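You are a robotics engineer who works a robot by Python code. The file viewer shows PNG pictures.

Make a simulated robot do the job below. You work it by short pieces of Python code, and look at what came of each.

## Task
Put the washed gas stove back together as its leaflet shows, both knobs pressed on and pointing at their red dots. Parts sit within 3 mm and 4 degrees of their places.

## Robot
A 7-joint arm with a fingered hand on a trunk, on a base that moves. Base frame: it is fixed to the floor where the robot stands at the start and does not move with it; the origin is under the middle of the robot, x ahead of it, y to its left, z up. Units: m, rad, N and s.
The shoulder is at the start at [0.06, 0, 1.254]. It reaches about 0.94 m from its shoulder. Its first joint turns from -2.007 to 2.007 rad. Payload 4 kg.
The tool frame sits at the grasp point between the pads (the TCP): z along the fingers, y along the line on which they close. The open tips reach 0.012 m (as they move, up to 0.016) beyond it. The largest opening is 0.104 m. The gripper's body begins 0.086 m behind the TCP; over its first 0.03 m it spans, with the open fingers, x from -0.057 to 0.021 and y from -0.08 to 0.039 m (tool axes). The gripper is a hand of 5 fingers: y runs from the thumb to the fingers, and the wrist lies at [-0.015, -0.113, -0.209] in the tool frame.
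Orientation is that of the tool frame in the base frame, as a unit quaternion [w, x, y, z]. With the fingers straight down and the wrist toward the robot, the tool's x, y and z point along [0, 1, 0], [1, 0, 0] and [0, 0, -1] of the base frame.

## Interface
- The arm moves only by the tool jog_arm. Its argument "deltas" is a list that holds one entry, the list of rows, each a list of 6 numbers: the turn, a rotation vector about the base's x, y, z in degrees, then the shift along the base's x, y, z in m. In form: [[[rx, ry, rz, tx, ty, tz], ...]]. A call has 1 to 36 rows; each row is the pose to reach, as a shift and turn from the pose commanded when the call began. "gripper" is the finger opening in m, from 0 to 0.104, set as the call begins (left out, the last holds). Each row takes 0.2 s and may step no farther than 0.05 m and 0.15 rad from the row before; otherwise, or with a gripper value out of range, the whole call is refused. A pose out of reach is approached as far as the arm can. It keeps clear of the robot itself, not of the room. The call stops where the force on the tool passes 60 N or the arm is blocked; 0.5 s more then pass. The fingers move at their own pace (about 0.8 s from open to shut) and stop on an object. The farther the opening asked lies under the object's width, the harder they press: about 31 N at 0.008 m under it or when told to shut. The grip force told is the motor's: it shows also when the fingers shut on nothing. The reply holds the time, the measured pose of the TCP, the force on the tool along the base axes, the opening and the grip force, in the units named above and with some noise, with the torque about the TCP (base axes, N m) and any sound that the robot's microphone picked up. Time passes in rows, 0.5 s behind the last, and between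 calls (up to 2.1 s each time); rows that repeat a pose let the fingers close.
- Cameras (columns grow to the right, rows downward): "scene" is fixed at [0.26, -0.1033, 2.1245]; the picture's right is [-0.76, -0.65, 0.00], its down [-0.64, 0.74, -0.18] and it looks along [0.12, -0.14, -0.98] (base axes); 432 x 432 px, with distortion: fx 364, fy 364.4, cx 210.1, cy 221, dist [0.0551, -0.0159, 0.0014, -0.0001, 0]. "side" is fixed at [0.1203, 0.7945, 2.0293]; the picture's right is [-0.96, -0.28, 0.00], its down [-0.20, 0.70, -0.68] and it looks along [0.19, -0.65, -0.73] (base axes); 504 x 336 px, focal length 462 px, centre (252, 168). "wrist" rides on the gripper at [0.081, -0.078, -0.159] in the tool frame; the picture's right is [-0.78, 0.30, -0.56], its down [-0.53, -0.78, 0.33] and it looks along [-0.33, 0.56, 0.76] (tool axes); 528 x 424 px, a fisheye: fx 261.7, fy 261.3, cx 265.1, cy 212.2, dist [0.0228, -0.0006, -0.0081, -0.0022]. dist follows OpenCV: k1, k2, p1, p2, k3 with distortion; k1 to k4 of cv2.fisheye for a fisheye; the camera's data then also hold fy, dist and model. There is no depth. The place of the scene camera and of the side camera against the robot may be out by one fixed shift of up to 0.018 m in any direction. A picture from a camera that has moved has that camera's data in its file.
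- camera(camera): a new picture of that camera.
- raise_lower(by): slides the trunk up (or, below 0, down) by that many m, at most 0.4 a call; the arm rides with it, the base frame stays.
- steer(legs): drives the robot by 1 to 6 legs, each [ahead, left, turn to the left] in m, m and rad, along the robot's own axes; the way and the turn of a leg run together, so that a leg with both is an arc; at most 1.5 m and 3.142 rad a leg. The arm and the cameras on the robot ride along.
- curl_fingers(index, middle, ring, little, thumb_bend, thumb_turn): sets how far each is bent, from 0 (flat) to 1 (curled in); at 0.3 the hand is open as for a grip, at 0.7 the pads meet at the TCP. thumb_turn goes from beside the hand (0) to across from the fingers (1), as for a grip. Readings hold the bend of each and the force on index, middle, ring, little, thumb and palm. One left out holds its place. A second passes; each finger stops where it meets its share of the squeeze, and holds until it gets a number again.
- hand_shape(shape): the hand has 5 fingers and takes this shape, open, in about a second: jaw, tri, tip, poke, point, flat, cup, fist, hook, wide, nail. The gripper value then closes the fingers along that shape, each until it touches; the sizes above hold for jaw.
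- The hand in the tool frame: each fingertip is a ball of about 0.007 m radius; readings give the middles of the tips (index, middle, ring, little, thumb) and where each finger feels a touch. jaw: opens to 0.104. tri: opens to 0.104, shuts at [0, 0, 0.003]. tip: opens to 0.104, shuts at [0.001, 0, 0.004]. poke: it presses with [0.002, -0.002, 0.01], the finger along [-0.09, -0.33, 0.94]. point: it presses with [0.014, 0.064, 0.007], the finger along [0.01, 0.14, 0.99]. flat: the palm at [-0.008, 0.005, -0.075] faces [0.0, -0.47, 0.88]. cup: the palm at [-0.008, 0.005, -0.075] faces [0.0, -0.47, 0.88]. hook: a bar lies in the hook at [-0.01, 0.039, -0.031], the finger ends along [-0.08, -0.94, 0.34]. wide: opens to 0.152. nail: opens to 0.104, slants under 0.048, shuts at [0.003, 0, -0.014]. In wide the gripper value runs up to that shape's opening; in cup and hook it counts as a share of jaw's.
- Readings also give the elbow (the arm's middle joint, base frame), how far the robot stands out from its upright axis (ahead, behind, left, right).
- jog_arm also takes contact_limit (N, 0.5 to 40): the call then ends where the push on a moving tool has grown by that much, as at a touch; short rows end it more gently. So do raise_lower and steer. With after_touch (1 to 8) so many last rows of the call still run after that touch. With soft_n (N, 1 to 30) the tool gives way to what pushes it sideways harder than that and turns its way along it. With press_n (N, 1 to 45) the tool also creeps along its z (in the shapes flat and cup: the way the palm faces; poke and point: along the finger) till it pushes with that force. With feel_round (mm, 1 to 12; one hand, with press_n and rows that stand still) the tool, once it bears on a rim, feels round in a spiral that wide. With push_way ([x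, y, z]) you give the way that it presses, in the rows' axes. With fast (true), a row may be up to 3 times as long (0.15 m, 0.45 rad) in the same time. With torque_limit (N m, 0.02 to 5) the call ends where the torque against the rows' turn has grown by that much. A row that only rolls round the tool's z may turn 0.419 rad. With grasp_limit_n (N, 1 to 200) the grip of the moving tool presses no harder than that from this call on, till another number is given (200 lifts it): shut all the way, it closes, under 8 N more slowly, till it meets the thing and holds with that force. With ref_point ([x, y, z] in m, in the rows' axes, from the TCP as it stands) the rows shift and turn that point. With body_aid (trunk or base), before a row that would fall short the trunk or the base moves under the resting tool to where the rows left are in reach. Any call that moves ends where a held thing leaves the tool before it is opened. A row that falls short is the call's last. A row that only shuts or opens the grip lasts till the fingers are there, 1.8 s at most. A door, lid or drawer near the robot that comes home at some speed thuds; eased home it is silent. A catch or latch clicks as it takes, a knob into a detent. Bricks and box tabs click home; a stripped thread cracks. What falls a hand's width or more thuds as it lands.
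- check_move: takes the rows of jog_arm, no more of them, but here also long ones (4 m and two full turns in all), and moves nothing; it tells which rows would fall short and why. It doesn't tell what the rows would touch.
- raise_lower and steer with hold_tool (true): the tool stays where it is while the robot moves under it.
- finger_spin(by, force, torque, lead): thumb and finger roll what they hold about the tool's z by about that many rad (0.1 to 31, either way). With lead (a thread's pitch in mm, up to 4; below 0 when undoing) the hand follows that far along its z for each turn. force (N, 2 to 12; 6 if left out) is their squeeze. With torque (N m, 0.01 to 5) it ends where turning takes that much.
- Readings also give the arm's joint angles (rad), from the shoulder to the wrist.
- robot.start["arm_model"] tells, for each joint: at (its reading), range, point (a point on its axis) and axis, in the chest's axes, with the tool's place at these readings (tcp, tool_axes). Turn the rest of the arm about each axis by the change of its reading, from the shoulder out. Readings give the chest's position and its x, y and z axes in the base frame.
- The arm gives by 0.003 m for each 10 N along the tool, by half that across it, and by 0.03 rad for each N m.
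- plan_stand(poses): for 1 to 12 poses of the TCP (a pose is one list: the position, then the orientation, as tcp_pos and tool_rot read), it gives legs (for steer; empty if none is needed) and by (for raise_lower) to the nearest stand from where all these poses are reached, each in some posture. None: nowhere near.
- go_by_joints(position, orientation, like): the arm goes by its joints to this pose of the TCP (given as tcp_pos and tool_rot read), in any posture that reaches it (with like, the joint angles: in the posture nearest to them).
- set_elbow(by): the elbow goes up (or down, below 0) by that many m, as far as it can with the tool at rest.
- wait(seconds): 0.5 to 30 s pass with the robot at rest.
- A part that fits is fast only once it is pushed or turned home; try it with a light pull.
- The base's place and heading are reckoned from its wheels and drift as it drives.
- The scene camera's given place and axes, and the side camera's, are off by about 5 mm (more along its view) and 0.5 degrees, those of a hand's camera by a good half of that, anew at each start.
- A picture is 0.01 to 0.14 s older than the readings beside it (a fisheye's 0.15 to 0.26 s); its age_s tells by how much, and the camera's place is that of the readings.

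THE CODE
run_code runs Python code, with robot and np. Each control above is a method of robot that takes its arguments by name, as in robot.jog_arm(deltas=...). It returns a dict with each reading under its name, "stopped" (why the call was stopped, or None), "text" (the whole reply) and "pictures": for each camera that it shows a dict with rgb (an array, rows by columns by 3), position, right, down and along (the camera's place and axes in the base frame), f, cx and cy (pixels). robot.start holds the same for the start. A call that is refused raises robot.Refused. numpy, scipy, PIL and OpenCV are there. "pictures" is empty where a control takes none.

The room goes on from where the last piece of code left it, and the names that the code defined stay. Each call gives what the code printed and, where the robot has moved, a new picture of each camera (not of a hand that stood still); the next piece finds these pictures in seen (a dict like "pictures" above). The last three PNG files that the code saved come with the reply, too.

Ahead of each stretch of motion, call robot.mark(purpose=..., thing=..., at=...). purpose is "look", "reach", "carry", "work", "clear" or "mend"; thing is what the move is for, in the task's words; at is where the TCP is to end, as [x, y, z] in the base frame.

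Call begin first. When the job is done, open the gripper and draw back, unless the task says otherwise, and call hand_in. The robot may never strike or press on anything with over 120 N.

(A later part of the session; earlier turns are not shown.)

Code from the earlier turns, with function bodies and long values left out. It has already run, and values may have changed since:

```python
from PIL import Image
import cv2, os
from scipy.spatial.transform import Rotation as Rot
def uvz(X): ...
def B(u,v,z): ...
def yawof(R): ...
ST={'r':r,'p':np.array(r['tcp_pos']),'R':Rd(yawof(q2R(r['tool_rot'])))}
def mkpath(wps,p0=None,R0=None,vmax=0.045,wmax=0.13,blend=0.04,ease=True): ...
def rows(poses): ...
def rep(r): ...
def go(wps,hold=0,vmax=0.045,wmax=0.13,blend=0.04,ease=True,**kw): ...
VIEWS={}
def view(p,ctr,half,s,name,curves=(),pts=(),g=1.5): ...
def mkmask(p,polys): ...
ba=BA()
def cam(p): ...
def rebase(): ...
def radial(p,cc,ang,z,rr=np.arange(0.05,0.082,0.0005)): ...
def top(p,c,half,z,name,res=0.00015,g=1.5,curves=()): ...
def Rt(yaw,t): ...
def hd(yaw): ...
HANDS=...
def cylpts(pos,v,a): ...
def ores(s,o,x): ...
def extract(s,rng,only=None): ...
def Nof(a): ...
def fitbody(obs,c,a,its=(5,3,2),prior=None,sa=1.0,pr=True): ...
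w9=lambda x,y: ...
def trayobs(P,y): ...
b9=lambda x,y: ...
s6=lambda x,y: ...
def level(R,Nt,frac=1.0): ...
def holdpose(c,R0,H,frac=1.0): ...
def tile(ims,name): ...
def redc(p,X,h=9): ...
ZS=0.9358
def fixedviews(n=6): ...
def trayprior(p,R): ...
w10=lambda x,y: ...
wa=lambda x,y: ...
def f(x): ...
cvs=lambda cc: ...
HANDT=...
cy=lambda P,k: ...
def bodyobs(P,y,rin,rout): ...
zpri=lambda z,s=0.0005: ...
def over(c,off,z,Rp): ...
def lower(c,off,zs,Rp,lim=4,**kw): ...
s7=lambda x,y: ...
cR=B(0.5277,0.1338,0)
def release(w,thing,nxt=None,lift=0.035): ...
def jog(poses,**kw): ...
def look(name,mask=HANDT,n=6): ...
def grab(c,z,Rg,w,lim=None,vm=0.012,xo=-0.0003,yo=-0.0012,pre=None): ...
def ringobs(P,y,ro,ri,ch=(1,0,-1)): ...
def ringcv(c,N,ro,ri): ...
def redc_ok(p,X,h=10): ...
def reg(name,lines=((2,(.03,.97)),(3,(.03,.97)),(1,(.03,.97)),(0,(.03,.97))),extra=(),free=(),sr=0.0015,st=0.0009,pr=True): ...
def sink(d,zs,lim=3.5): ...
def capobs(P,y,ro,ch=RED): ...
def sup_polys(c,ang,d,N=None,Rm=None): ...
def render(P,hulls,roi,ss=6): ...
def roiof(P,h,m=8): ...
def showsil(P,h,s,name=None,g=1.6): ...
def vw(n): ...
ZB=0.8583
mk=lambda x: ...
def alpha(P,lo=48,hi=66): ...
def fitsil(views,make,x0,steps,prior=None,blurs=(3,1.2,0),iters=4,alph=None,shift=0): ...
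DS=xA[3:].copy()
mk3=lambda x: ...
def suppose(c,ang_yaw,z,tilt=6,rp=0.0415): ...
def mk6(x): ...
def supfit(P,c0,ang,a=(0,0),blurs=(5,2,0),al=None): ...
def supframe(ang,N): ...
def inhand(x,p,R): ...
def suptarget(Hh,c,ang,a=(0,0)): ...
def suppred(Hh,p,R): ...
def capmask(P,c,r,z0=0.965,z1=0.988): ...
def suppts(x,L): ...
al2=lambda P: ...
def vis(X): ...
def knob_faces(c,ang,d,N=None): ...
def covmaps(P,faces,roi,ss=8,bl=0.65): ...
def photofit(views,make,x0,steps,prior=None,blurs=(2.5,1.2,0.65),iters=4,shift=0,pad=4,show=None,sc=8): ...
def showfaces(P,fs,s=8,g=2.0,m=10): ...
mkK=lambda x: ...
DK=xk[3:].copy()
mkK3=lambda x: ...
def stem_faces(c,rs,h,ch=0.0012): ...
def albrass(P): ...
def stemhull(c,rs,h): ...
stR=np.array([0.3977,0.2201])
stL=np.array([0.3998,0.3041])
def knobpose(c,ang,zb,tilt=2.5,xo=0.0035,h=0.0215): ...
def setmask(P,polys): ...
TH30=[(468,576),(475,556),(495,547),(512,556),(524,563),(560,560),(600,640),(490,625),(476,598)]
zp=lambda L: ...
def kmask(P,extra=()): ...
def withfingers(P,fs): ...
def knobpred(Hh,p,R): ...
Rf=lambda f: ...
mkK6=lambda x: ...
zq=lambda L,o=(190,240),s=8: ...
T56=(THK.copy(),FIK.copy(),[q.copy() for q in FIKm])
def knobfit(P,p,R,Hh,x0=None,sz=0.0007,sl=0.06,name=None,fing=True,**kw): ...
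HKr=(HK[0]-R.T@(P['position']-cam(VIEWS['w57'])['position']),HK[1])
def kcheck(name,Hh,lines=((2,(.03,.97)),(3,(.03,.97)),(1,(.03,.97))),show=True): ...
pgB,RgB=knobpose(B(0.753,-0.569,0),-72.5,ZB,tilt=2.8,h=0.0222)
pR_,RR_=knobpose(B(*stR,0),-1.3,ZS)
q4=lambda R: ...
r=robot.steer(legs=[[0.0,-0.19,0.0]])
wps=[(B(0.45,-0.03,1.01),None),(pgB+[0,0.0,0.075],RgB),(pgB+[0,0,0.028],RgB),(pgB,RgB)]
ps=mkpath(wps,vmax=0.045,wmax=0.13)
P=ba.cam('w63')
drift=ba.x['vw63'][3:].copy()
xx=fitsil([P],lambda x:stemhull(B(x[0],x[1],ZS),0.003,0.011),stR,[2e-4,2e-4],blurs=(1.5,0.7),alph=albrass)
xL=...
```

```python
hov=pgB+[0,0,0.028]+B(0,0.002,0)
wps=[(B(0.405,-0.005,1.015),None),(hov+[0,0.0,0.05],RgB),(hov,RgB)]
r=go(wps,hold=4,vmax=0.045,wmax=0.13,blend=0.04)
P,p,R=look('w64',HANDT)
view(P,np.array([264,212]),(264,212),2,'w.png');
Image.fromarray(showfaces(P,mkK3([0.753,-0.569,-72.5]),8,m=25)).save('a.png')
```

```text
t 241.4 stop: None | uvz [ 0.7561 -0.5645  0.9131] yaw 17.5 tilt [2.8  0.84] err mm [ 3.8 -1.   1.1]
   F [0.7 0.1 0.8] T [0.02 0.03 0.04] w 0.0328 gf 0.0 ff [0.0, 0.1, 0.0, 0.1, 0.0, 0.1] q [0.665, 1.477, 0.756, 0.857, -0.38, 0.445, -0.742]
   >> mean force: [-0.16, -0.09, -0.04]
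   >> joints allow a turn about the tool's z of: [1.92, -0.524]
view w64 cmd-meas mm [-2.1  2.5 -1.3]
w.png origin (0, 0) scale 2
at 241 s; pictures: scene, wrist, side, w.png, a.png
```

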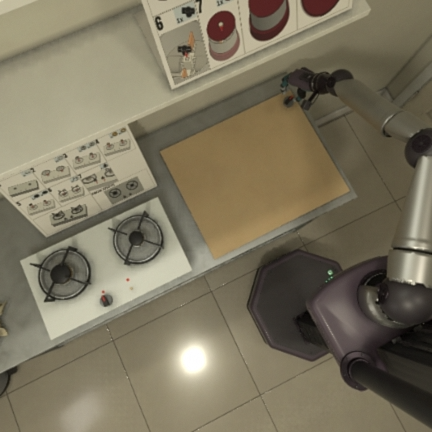

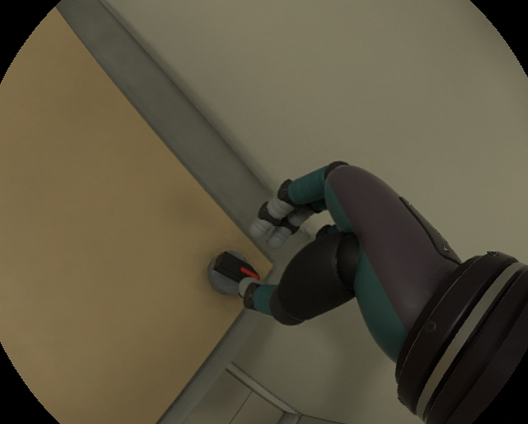

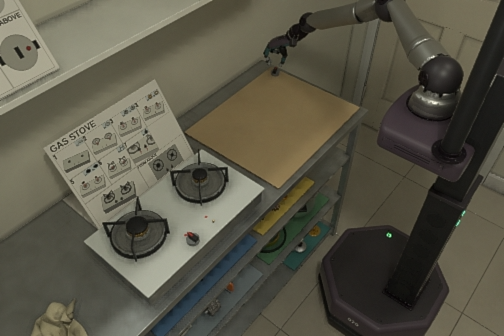

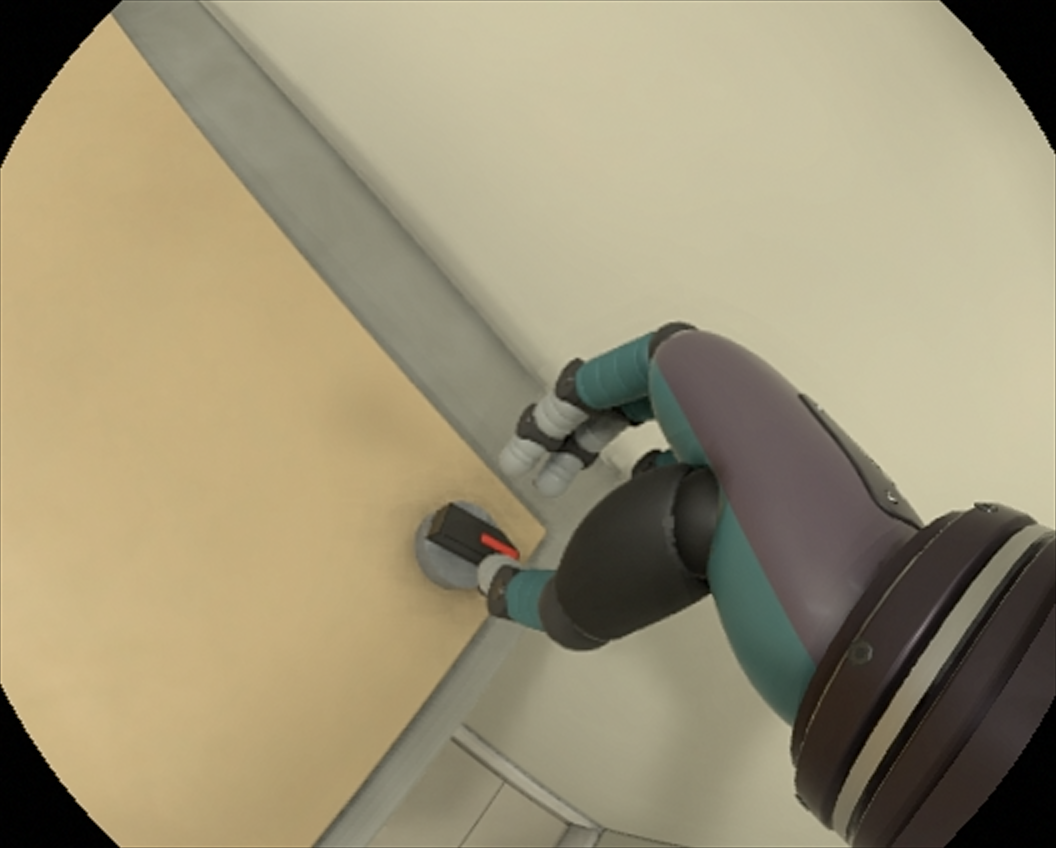

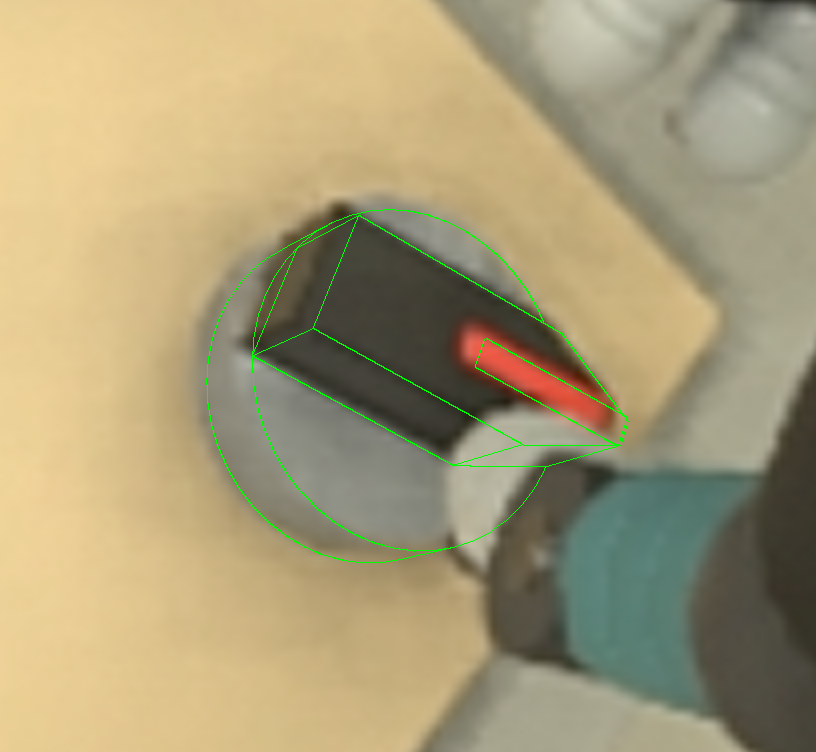

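```python
TH33=(np.array(TH30)+[2,2]).tolist();setmask(P,[TH30,TH33])
xb=photofit([P],mkK3,[0.7525,-0.567,-72.5],[2e-4,2e-4,.5],blurs=(2,1.2,0.65),iters=3,show='a.png');print(xb)
pg,Rg=knobpose(B(xb[0],xb[1],0),xb[2],ZB,tilt=2.8,h=0.0222);pg=pg+Rg[:,1]*0.0012
r=go([(pg+[0,0,0.012],Rg),(pg,Rg)],vmax=0.010,blend=0.008)
assert r['stopped'] is None and max(r['finger forces'])<1.5
r=jog([(pg,Rg)]*3,gripper=0.0);print(r['fingertips'])
P,p,R=look('w65',HANDS)
Image.fromarray(showfaces(P,mkK3(xb),8,m=25)).save('b.png');roi=roiof(P,np.concatenate([f_[0] for f_ in mkK3(xb)]),25);print(roi)
```

```text
rms 0.252 shifts  sd [0.     0.     0.1361]
[  0.7527  -0.567  -71.8148]
t 242.8 stop: None | uvz [ 0.7532 -0.5618  0.8835] yaw 18.0 tilt [2.64 0.8 ] err mm [ 0.2  1.4 -0.6]
   F [-0.4 -0.5  0.3] T [-0.01  0.03 -0.02] w 0.0328 gf 0.0 ff [0.0, 0.1, 0.1, 0.0, 0.1, 0.0] q [0.667, 1.555, 0.798, 0.82, -0.443, 0.433, -0.752]
   >> joints allow a turn about the tool's z of: [1.92, -0.524]
t 244.9 stop: None | uvz [ 0.7533 -0.5618  0.8833] yaw 18.0 tilt [2.64 0.8 ] err mm [ 0.3  1.4 -0.8]
   F [0.5 0.3 0.9] T [-0.02 -0.01  0.02] w 0.0056 gf 30.9 ff [14.2, 14.7, 0.1, 0.1, 29.1, 0.0] q [0.667, 1.555, 0.799, 0.82, -0.443, 0.433, -0.752]
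   >> mean force: [0.14, 0.07, -0.18]
   >> touch: [[0.009, 0.0047, 0.0035], [-0.0072, 0.004, 0.0044], -, -, [0.0006, -0.0095, 0.0029]]
   >> joints allow a turn about the tool's z of: [1.92, -0.524]
[[0.0093, 0.0092, 0.0047], [-0.0071, 0.0067, 0.0026], [-0.0251, -0.0073, -0.0611], [-0.0367, -0.0068, -0.0668], [0.0005, -0.0139, 0.0035]]
view w65 cmd-meas mm [ 0.2 -2.   1.4]
(202, 218, 311, 317)
at 245 s; pictures: scene, wrist, side, a.png, b.png
```

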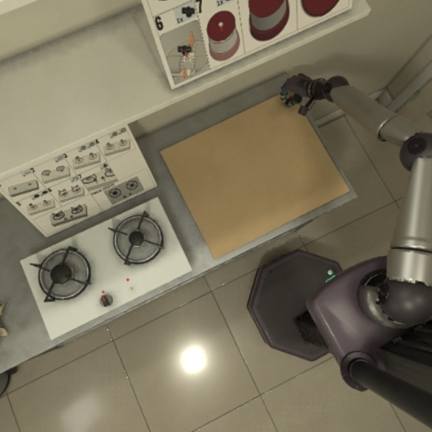

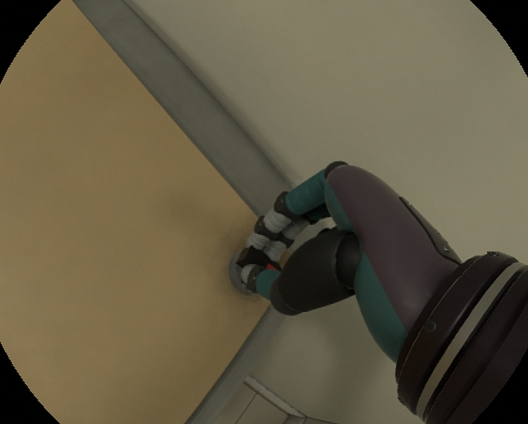

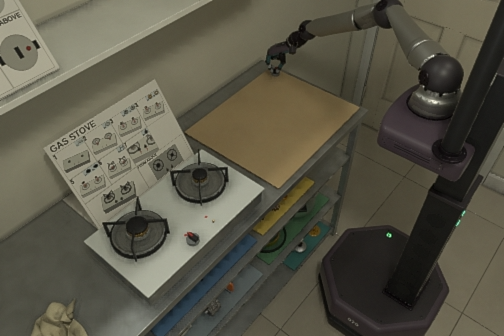

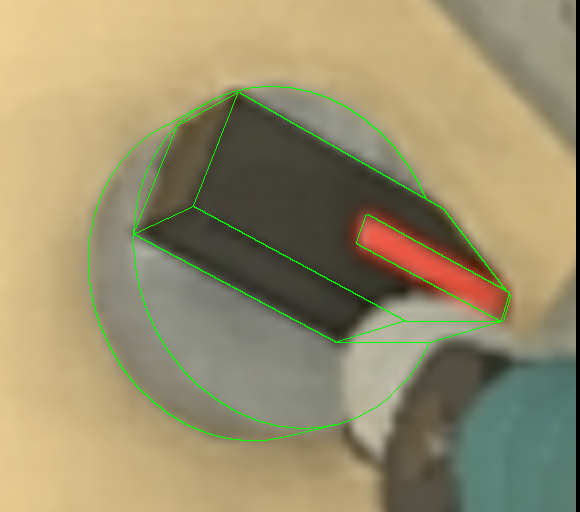

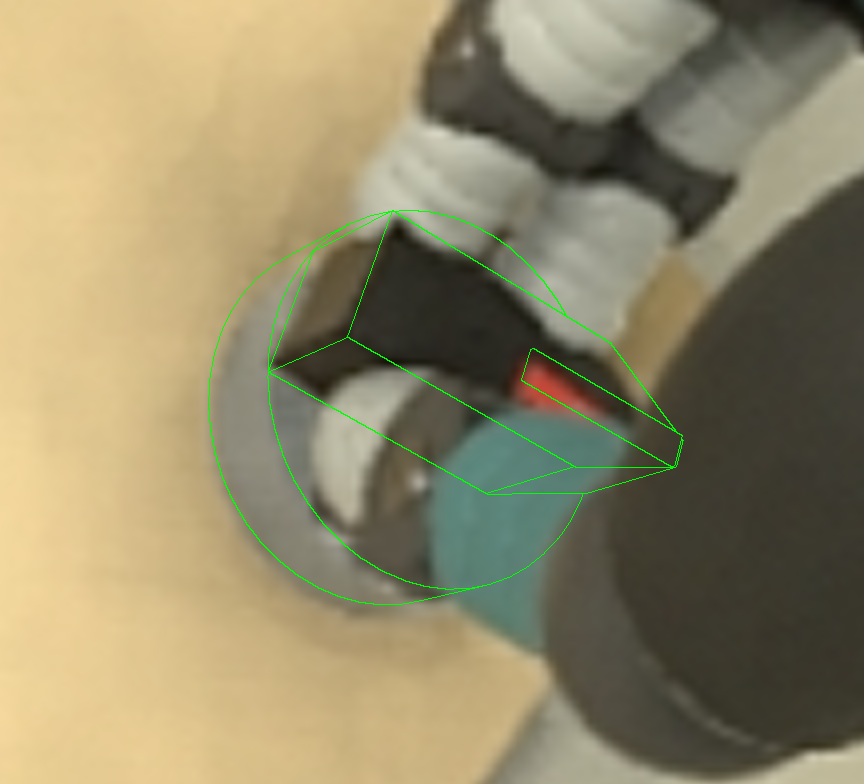

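```python
pT,RT=suptarget(HKr,B(*stR,ZS+0.011+0.0075),-1.3);print(uvz(pT),yawof(RT))
p0,R0=ST['p'].copy(),ST['R'].copy()
rv=Rot.from_matrix(RT@R0.T).as_rotvec();Rf=lambda f:Rot.from_rotvec(f*rv).as_matrix()@R0
wps=[(p0+[0,0,0.05],None),(B(0.43,-0.07,1.03),Rf(0.7)),(pT+B(0,-0.06,0.05),Rf(0.97)),(pT+[0,0,0.02],RT),(pT,RT)]
pre=[(p0+[0,0,0.006],R0)]
ps=pre+mkpath(wps,p0=pre[-1][0],R0=R0,vmax=0.042,wmax=0.12,blend=0.03)
t=robot.check_move(deltas=[rows(ps)])['text'];print(len(ps),t[:300]);assert 'every row is in reach' in t
robot.mark(purpose='carry',thing='knob',at=(pT-[0,0,0.018]).tolist())
r=jog(ps+[ps[-1]]*4);print(r['fingertips'])
P,p,R=look('w66',HANDS)
xp=suppred(HKr,p,R);print(xp)
Image.fromarray(showfaces(P,mkK6(xp),8,m=25,g=1.5)).save('a.png')
view(P,np.array([264,212]),(264,212),2,'w.png',g=1.2);
```

```text
[[0.3919 0.2222 0.9791]] 89.70888788467721
25 every row is in reach
fingertips at the last pose, as now bent (base frame): [[0.441, 0.067, 0.976], [0.457, 0.059, 0.976], [0.468, 0.034, 1.038], [0.478, 0.03, 1.044], [0.44, 0.042, 0.975]]
t 251.5 stop: None | uvz [0.3908 0.2215 0.9796] yaw 89.7 tilt [-2.1   3.55] err mm [-1.1 -0.7  0.5]
   F [-0.4  1.1 -0.1] T [-0.02  0.02  0.  ] w 0.0054 gf 31.1 ff [14.8, 14.7, 0.0, 0.0, 29.4, 0.1] q [-0.583, 1.295, 0.757, 1.08, -0.407, 0.405, -0.567]
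   >> mean force: [-0.01, -0.01, -0.26]
   >> touch: [[0.0087, 0.0041, 0.0035], [-0.0091, 0.0047, 0.0027], -, -, [0.0002, -0.0091, 0.003]]
   >> joints allow a turn about the tool's z of: [2.094, -0.873]
[[0.0088, 0.0085, 0.0027], [-0.0095, 0.008, 0.0039], [-0.0253, -0.0039, -0.065], [-0.0369, -0.0058, -0.0697], [-0.0016, -0.014, 0.0026]]
view w66 cmd-meas mm [ 1.7  1.4 -0.4]
[ 0.3962  0.2188  0.9548 -1.2558 -0.0059 -0.004 ]
w.png origin (0, 0) scale 2
at 252 s; pictures: scene, wrist, side, a.png, w.png
```

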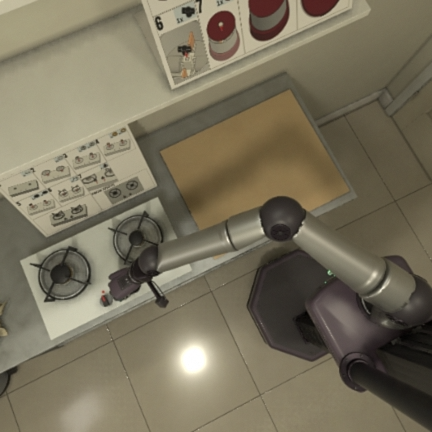

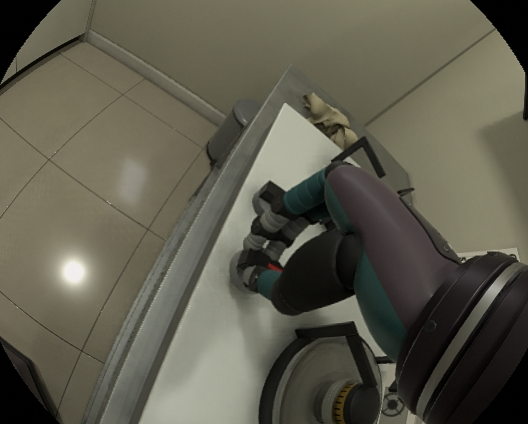

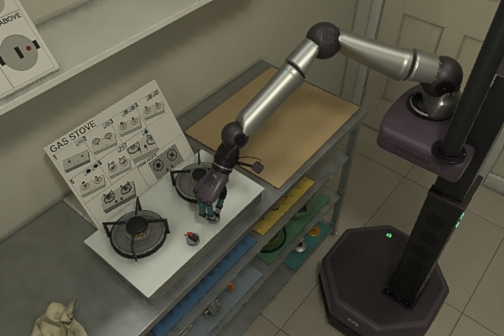

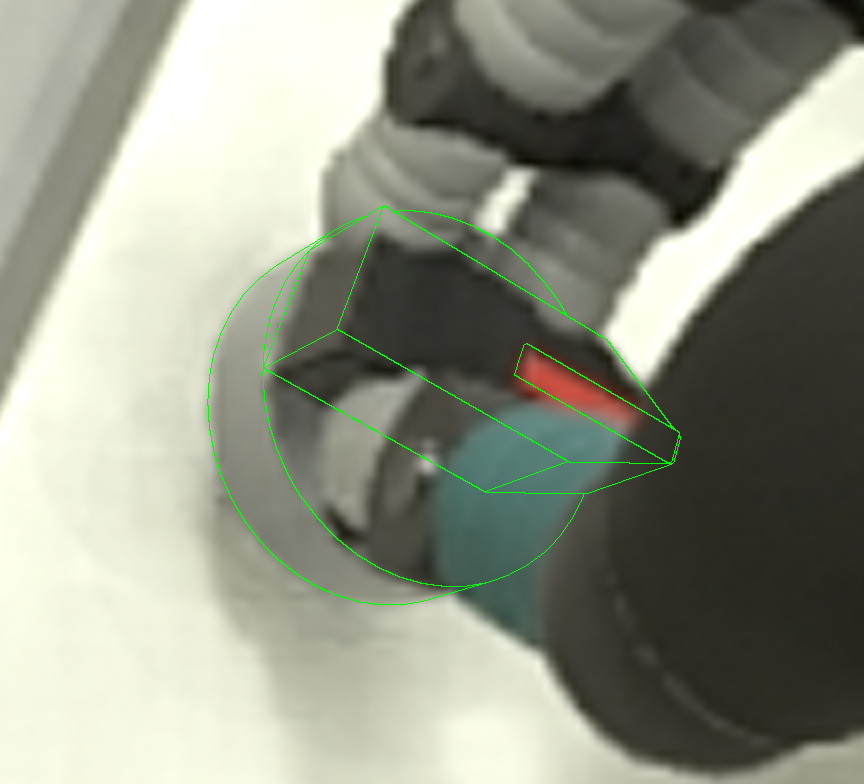

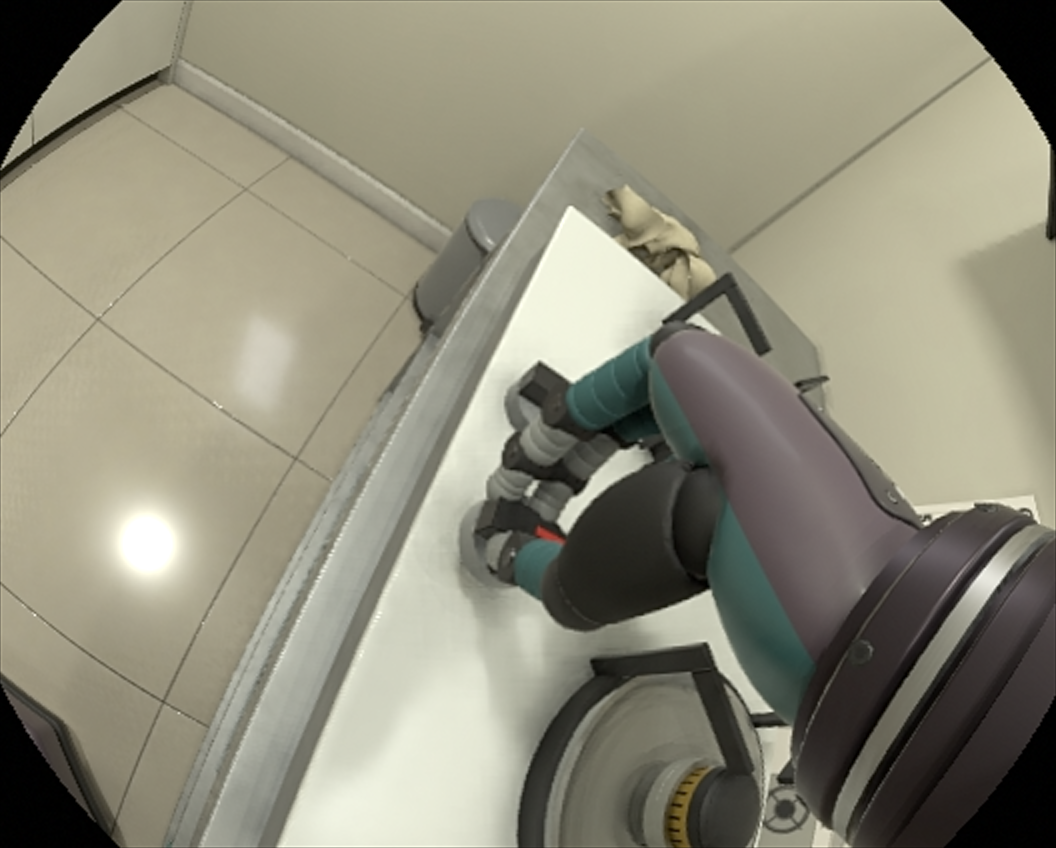

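```python
LK=((2,(.03,.97)),(3,(.03,.97)))
HANDK=(np.array([(476,500),(484,470),(505,440),(524,425),(538,400),(560,380),(640,335),(660,315),(700,320),(810,385),(930,505),(1056,500),(1056,848),(830,848),(785,770),(785,725),(745,690),(715,640),(700,600),(580,640),(540,610),(480,595),(455,560),(455,515)])/2).tolist()
def refs(name,show=True):
    W=VIEWS[name];mkmask(W,[HANDK])
    P=reg(name,LK,sr=0.002,st=0.002);P['mask']=W['mask'].copy()
    Q=dict(P);Q['mask']=P['mask'].copy();capmask(Q,cR,0.03,0.955,0.988)
    mkS=lambda x:sup_polys(B(x[0],x[1],ZS+0.0008),x[2],DS)
    xs=fitsil([Q],mkS,[0.5273,0.1344,44.3],[2e-4,2e-4,.15],blurs=(2,1,0),alph=lambda P:alpha(P,42,110));print('support B',xs)
    xl=photofit([P],lambda x:knob_faces(B(x[0],x[1],ZS),-0.3,DK),[0.3994,0.3042],[2e-4,2e-4],blurs=(1.5,0.65),iters=4,pad=3);print('left knob',xl)
    if show:
        tile([showsil(P,mkS(xs),4,None,g=1.4),showfaces(P,knob_faces(B(*xl,ZS),-0.3,DK),10,g=1.4)],'b.png')
    return P,xs,xl
P,xs,xl=refs('w66')
```

```text
w66 stove 2 13 0.05/0.08 | w66 stove 3 21 0.01/0.10 | 
vw66 [-0.1  0.2  0.2 -1.   0.3 -0.4] [1.9 1.9 1.3 1.  1.6 1.2]
rms 0.206 shifts 
support B [ 0.5278  0.132  44.0154]
rms 0.286 shifts  sd [0. 0.]
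left knob [0.3989 0.3033]
at 252 s; pictures: b.png
```

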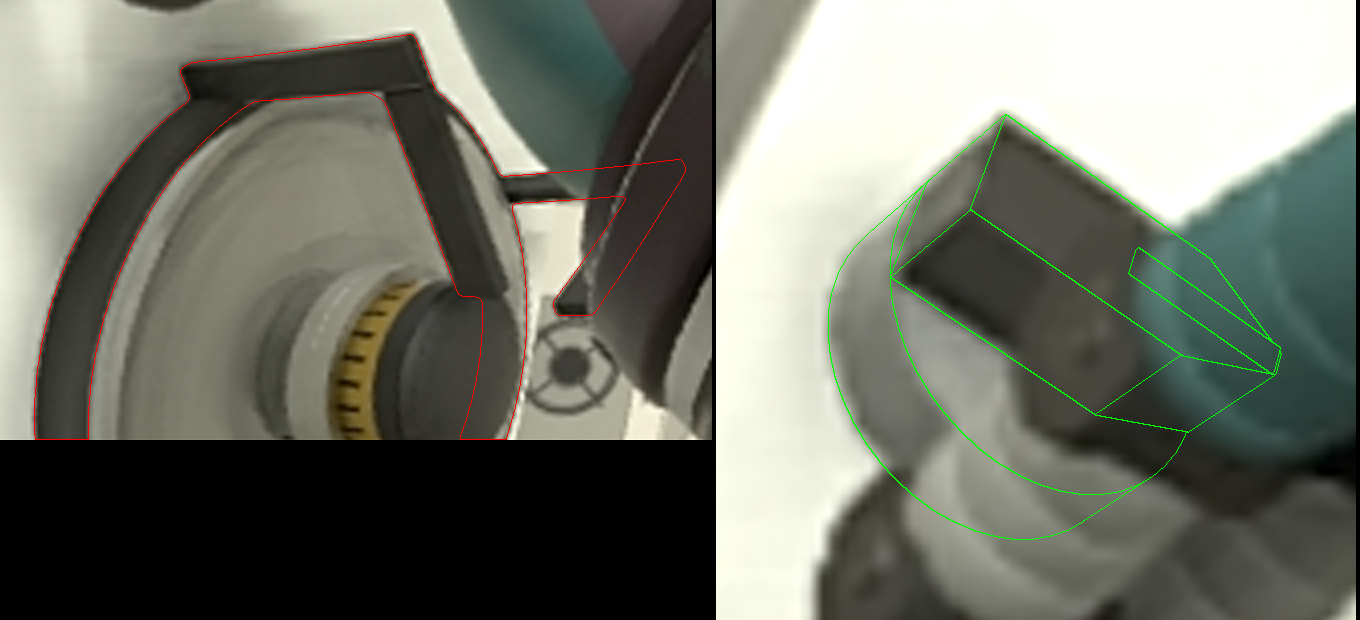

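```python
mkS=lambda x:sup_polys(B(x[0],x[1],ZS+0.0008),x[2],DS)
for n in('w56','w57','w58','w60'):
    Q=vw(n);m=np.ones((424,528),np.uint8);m[:395]=0;m[-2:]=0;m[:,345:]=0;Q['mask']=m
    print(n,fitsil([Q],lambda x:mkS([x[0],x[1],44.1]),[0.5273,0.1344],[2e-4,2e-4],blurs=(1.5,0),alph=lambda P:alpha(P,42,110)))
THK=T56[0]+[-0.5,0];FIK=T56[1];FIKm=[zq([(400,60),(420,-40),(860,-40),(760,110),(722,165),(690,175),(640,165),(605,110),(540,100),(480,75),(440,75)])]
kmask(P)
x=knobfit(P,p,R,HKr,name='w66',sz=0.0012,blurs=(1.5,1.0,0.65),iters=4,pad=3)
Image.fromarray(showfaces(P,mkK6(x),12,m=10,g=1.8)).save('a.png')
o=view(P,np.array([250,270]),(40,40),10,None,g=1.8);mm=cv2.resize(P['mask'][230:310,210:290],None,fx=10,fy=10,interpolation=cv2.INTER_NEAREST);o[mm==0]=o[mm==0]*0.6+[0,0,90];Image.fromarray(o).save('b.png')
```

```text
rms 0.230 shifts 
w56 [0.5269 0.1337]
rms 0.290 shifts 
w57 [0.5272 0.1334]
rms 0.277 shifts 
w58 [0.5254 0.1349]
rms 0.286 shifts 
w60 [0.5261 0.1332]
rms 0.366 shifts  sd [0.0001 0.0001 0.0002 0.2184 0.0038 0.0043]
bottom [0.3953 0.2185 0.9541] ang 0.58 lean [ 1.05 -0.86] lean in tool xy [-1.05 -0.85]
at 252 s; pictures: a.png, b.png
```

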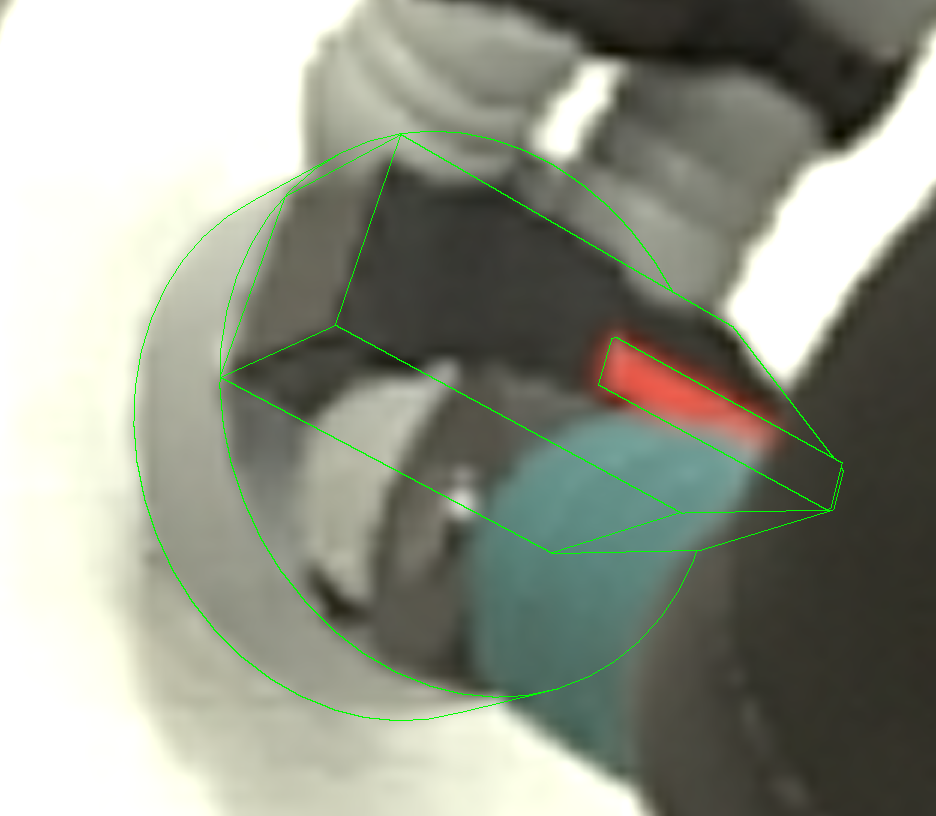

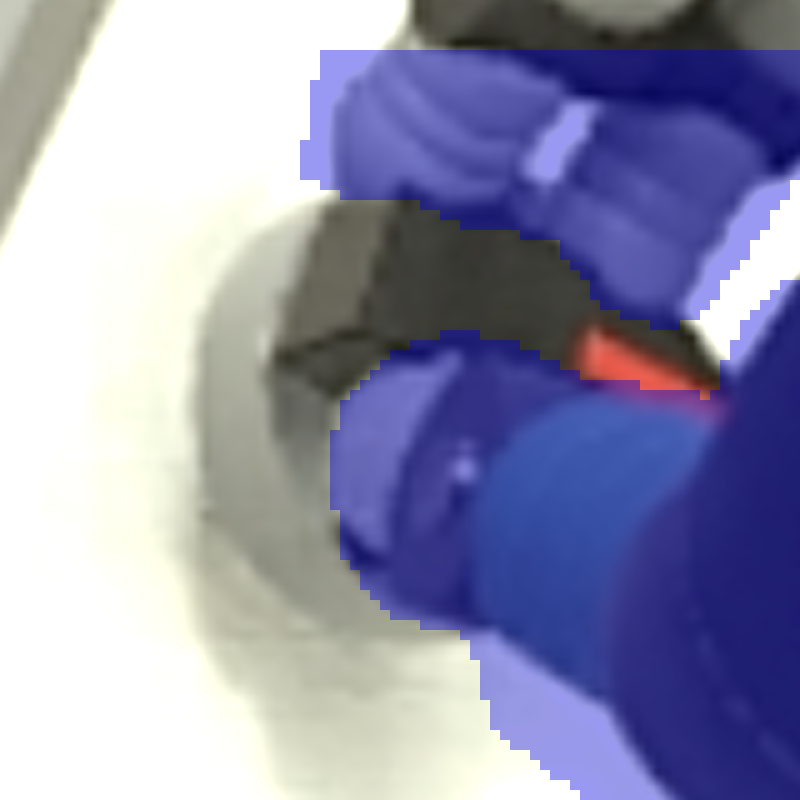

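```python
x66=x.copy();sh=P['position']-cam(VIEWS['w66'])['position']
HK=inhand(x,p,R);HKr=(HK[0]-R.T@sh,HK[1])
pT,RT=suptarget(HK,B(0.3976,0.2188,ZS+0.011+0.0025),-1.0,(-0.005,0));print(uvz(pT-p)*1e3,yawof(RT))
r=go([(pT,RT)],hold=3,vmax=0.008,wmax=0.04)
P,p,R=look('w67',HANDS)
def kcheck2(name,Hh):
    P,xs,xl=refs(name,show=False)
    off=0.45*(xs[:2]-[0.5271,0.1336])+0.55*(xl-[0.3994,0.3042]);off[0]*=0.5
    kmask(P);x=knobfit(P,p,R,Hh,name=name,sz=0.0012,blurs=(1.5,1.0,0.65),iters=4,pad=3)
    print('view offset mm',off*1e3,'knob - stem mm',(x[:2]-off-stR)*1e3)
    Image.fromarray(showfaces(P,mkK6(x),12,m=10,g=1.8)).save('a.png');return P,x,off
P,x,off=kcheck2('w67',HKr)
```

```text
[[ 1.8116  0.8773 -4.925 ]] 88.26043180456092
t 252.4 stop: None | uvz [0.3938 0.2219 0.9746] yaw 88.2 tilt [-1.11  2.24] err mm [ 1.8  0.2 -0. ]
   F [ 0.6  1.  -0.7] T [ 0.01 -0.04 -0.02] w 0.0055 gf 30.7 ff [16.3, 14.3, 0.0, 0.1, 30.4, 0.1] q [-0.614, 1.281, 0.705, 1.073, -0.412, 0.393, -0.518]
   >> mean force: [0.06, -0.11, -0.19]
   >> touch: [[0.0075, 0.0046, 0.003], [-0.0083, 0.0037, 0.0023], -, -, [0.0003, -0.0091, 0.0034]]
   >> joints allow a turn about the tool's z of: [2.094, -0.873]
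view w67 cmd-meas mm [-1.5  0.5 -0.1]
w67 stove 2 19 -0.07/0.07 | w67 stove 3 21 0.01/0.13 | 
vw67 [ 0.   0.7  1.2 -1.9  0.9 -0.4] [1.8 1.8 1.3 1.  1.6 1.2]
rms 0.186 shifts 
support B [ 0.5274  0.1335 44.1853]
rms 0.296 shifts  sd [0. 0.]
left knob [0.3989 0.3039]
rms 0.328 shifts  sd [0.0001 0.0001 0.0002 0.2146 0.0039 0.0051]
bottom [0.3981 0.2186 0.9494] ang -2.38 lean [-0.39  0.05] lean in tool xy [0.39 0.04]
view offset mm [-0.0878 -0.1778] knob - stem mm [ 0.5298 -1.3308]
at 252 s; pictures: scene, wrist, side, a.png
```

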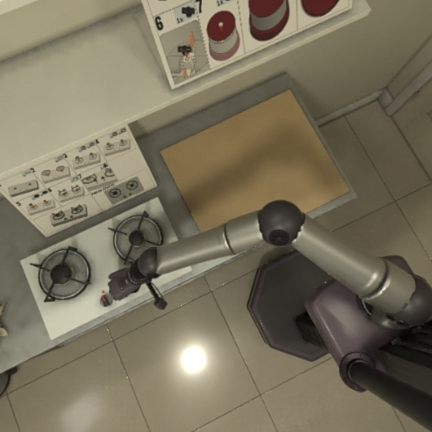

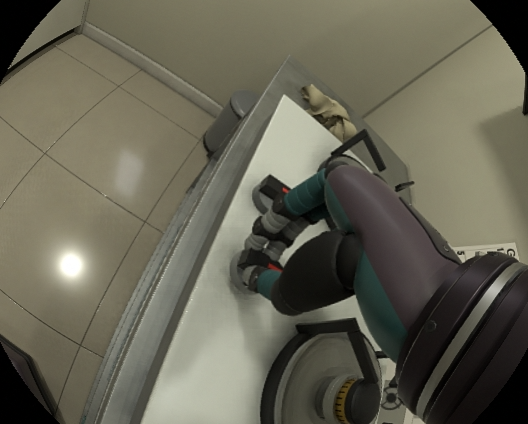

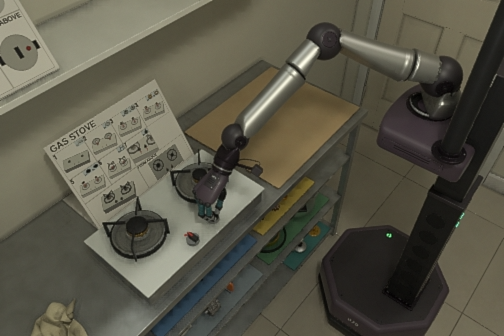

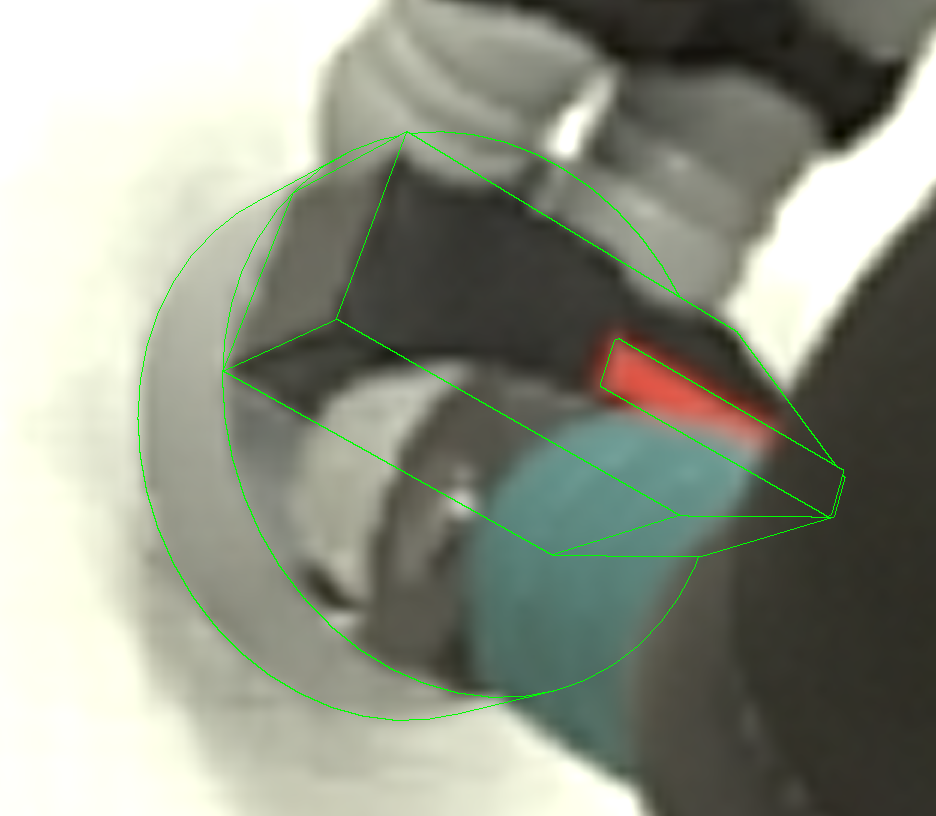

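```python
sh=P['position']-cam(VIEWS['w67'])['position'];HK=inhand(x,p,R);HKr=(HK[0]-R.T@sh,HK[1])
pT,RT=suptarget(HK,B(*(stR+off+[-0.0002,-0.0001]),x[2]),-1.0,(-0.007,0.001));print(uvz(pT-p)*1e3)
robot.mark(purpose='work',thing='knob',at=(pT-[0,0,0.0135]).tolist())
z0=p[2]
r=jog([(pT-[0,0,z],RT) for z in(0.0,0.001,0.003,0.005,0.007,0.009,0.011,0.0128)],contact_limit=5);print('sunk',1e3*(z0-r['tcp_pos'][2]))
P,p,R=look('w68',HANDS);P,x,off=kcheck2('w68',HKr)
```

```text
[[-0.7927  1.1262 -0.0013]]
t 254.4 stop: None | uvz [0.3923 0.2229 0.963 ] yaw 89.4 tilt [-1.18  2.45] err mm [-0.5  0.6  1.1]
   F [0.4 0.3 0.6] T [-0.07 -0.01  0.03] w 0.0055 gf 31.1 ff [16.1, 14.2, 0.0, 0.0, 30.5, 0.0] q [-0.614, 1.314, 0.719, 1.056, -0.417, 0.393, -0.55]
   >> touch: [[0.0077, 0.005, 0.0029], [-0.0091, 0.0039, 0.0032], -, -, [0.0002, -0.0095, 0.0031]]
   >> joints allow a turn about the tool's z of: [2.094, -0.873]
sunk 11.736750677636909
view w68 cmd-meas mm [ 2.2 -0.6  0.1]
w68 stove 2 18 0.01/0.11 | w68 stove 3 21 -0.04/0.04 | 
vw68 [ 0.4 -0.2  0.2 -0.1  0.6  0.9] [1.8 1.8 1.3 1.  1.6 1.2]
rms 0.139 shifts 
support B [ 0.5271  0.1342 44.6437]
rms 0.309 shifts  sd [0. 0.]
left knob [0.3989 0.3042]
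rms 0.336 shifts  sd [0.0001 0.0001 0.0002 0.1892 0.0037 0.004 ]
bottom [0.3974 0.2208 0.9376] ang -1.87 lean [-0.6   0.49] lean in tool xy [0.61 0.49]
view offset mm [-0.1325  0.2987] knob - stem mm [-0.184   0.3807]
at 254 s; pictures: scene, wrist, side, a.png
```

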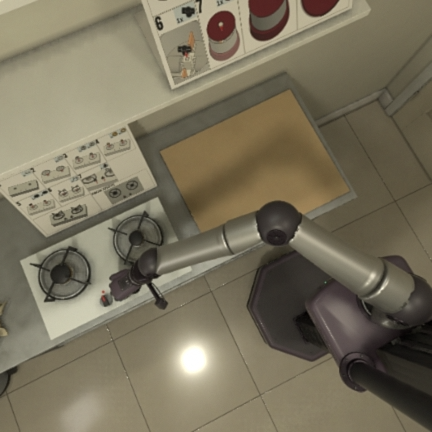

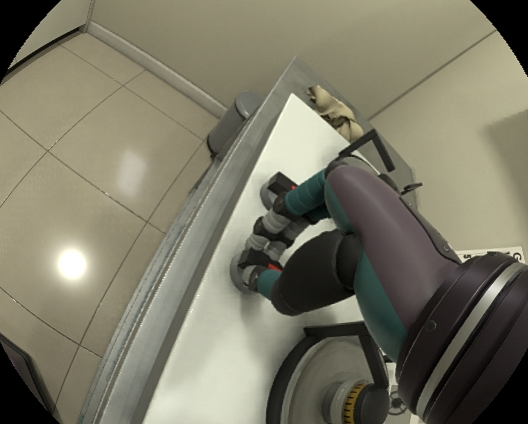

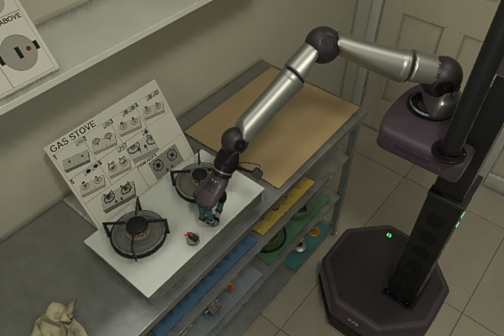

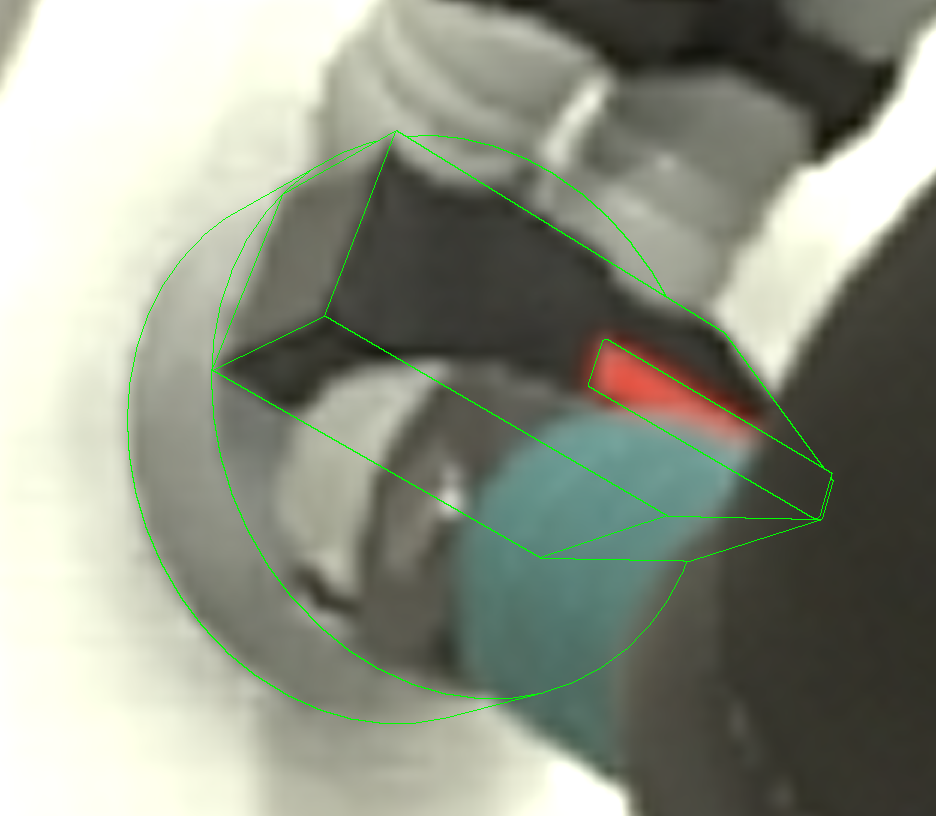

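```python
p0,R0=ST['p'].copy(),ST['R'].copy()
r=jog([(p0,R0)]*8,press_n=20,push_way=[0,0,-1])
P,p,R=look('w69',HANDS);P,x,off=kcheck2('w69',HKr)
```

```text
t 256.2 stop: None | uvz [0.393  0.2232 0.96  ] yaw 89.3 tilt [-0.97  2.61] err mm [ 2.5  0.4 -1.8]
   F [-0.4 -4.4 19.2] T [-0.22  0.04 -0.02] w 0.0058 gf 30.9 ff [15.4, 14.2, 0.0, 0.1, 43.2, 0.1] q [-0.621, 1.328, 0.717, 1.037, -0.417, 0.396, -0.553]
   >> mean force: [-2.02, -3.47, 15.57]
   >> touch: [[0.0091, 0.0045, 0.0029], [-0.0087, 0.0035, 0.0029], -, -, [0.0008, -0.0117, 0.004]]
   >> joints allow a turn about the tool's z of: [2.094, -0.873]
   >> heard: snap
view w69 cmd-meas mm [0. 0. 0.]
w69 stove 2 17 -0.04/0.06 | w69 stove 3 21 -0.05/0.18 | 
vw69 [-0.2  0.8  1.6 -2.1  0.8 -0.7] [1.8 1.8 1.3 1.  1.6 1.1]
rms 0.135 shifts 
support B [ 0.5273  0.1335 44.6642]
rms 0.297 shifts  sd [0. 0.]
left knob [0.399  0.3039]
rms 0.348 shifts  sd [0.0001 0.0001 0.0002 0.1986 0.0037 0.0045]
bottom [0.3975 0.2197 0.9354] ang -2.07 lean [-0.69  1.07] lean in tool xy [0.71 1.06]
view offset mm [-0.0595 -0.1902] knob - stem mm [-0.1221 -0.1752]
at 256 s; pictures: scene, wrist, side, a.png
```

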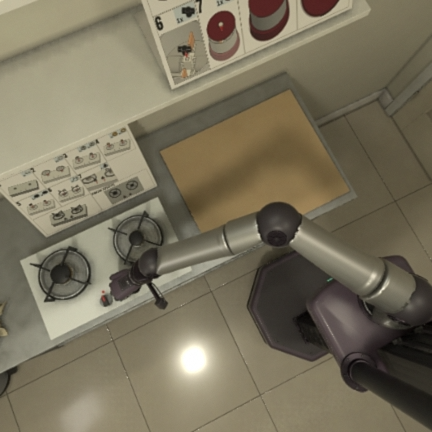

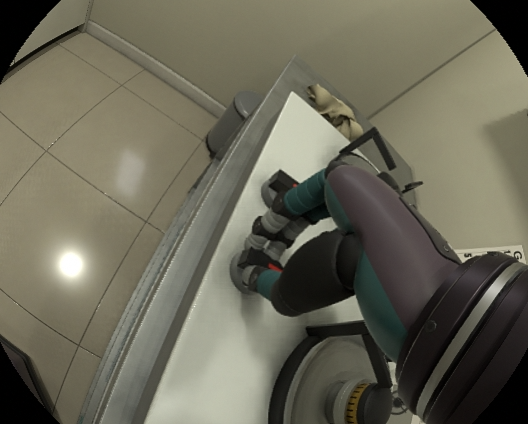

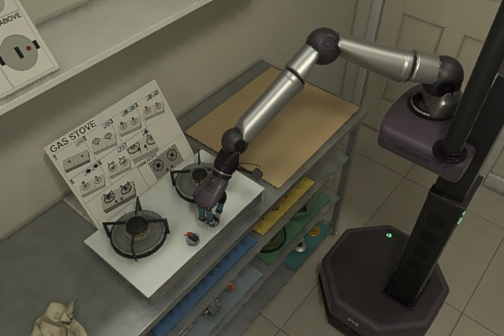

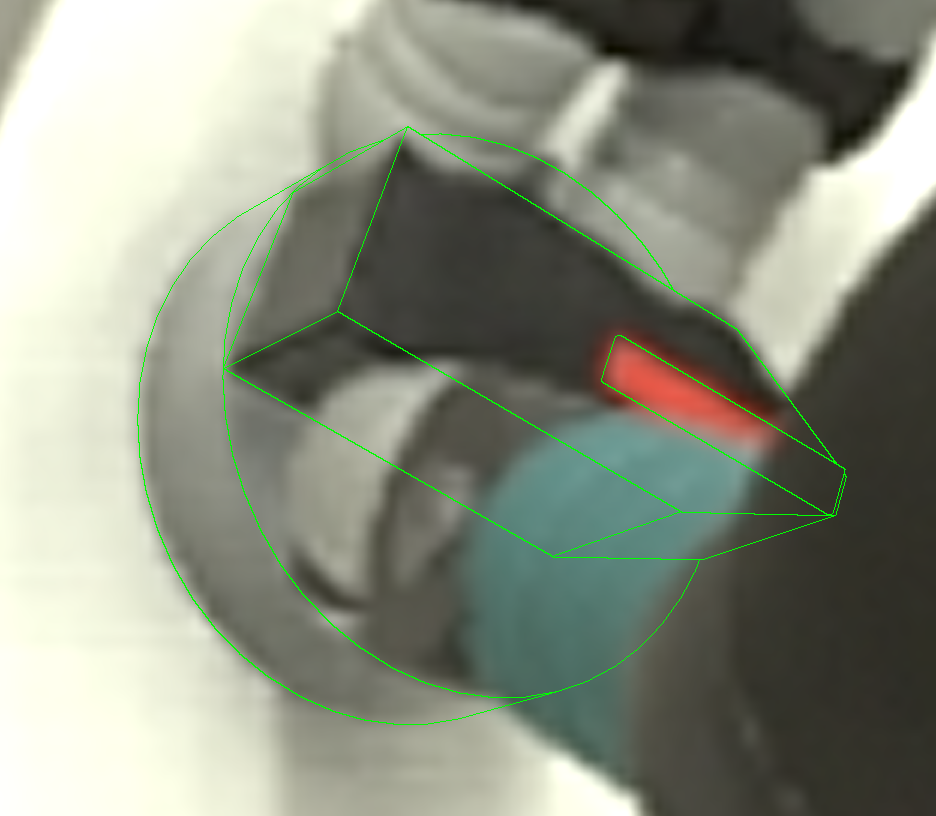

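```python
p1,R0=ST['p'].copy(),ST['R'].copy()
r=jog([(p1+[0,0,z],R0) for z in(0.003,0.007,0.010,0.0125,0.0125,0.0125,0.0125)]);print(r['ft_force'],r['mean force'])
P,p,R=look('w70',HANDS);P,x,off=kcheck2('w70',HKr)
```

```text
t 257.7 stop: None | uvz [0.3926 0.2231 0.962 ] yaw 89.5 tilt [-1.04  2.36] err mm [ -0.4   0.5 -11.3]
   F [ 3.6 -0.  -3.5] T [ 0.04 -0.01 -0.05] w 0.0059 gf 31.4 ff [14.9, 14.4, 0.1, 0.0, 28.9, 0.0] q [-0.616, 1.314, 0.716, 1.058, -0.415, 0.391, -0.55]
   >> mean force: [2.49, -1.71, -2.3]
   >> touch: [[0.0089, 0.0056, 0.0035], [-0.0087, 0.0038, 0.0035], -, -, [-0.0002, -0.0087, 0.0029]]
   >> joints allow a turn about the tool's z of: [2.094, -0.873]
[3.3, -1.4, -3.5] [2.49, -1.71, -2.3]
view w70 cmd-meas mm [ 1.3  1.2 11.5]
w70 stove 2 18 0.02/0.09 | w70 stove 3 21 -0.00/0.12 | 
vw70 [-0.2  0.5  1.1 -1.3  0.5 -0.6] [1.8 1.8 1.3 1.  1.6 1.2]
rms 0.138 shifts 
support B [ 0.5275  0.1324 44.395 ]
rms 0.293 shifts  sd [0. 0.]
left knob [0.399  0.3033]
rms 0.376 shifts  sd [0.0001 0.0001 0.0002 0.1815 0.0035 0.0038]
bottom [0.3973 0.2187 0.9361] ang -2.01 lean [-0.82  0.41] lean in tool xy [0.82 0.4 ]
view offset mm [-0.0291 -1.0089] knob - stem mm [-0.3895 -0.4168]
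at 258 s; pictures: scene, wrist, side, a.png
```

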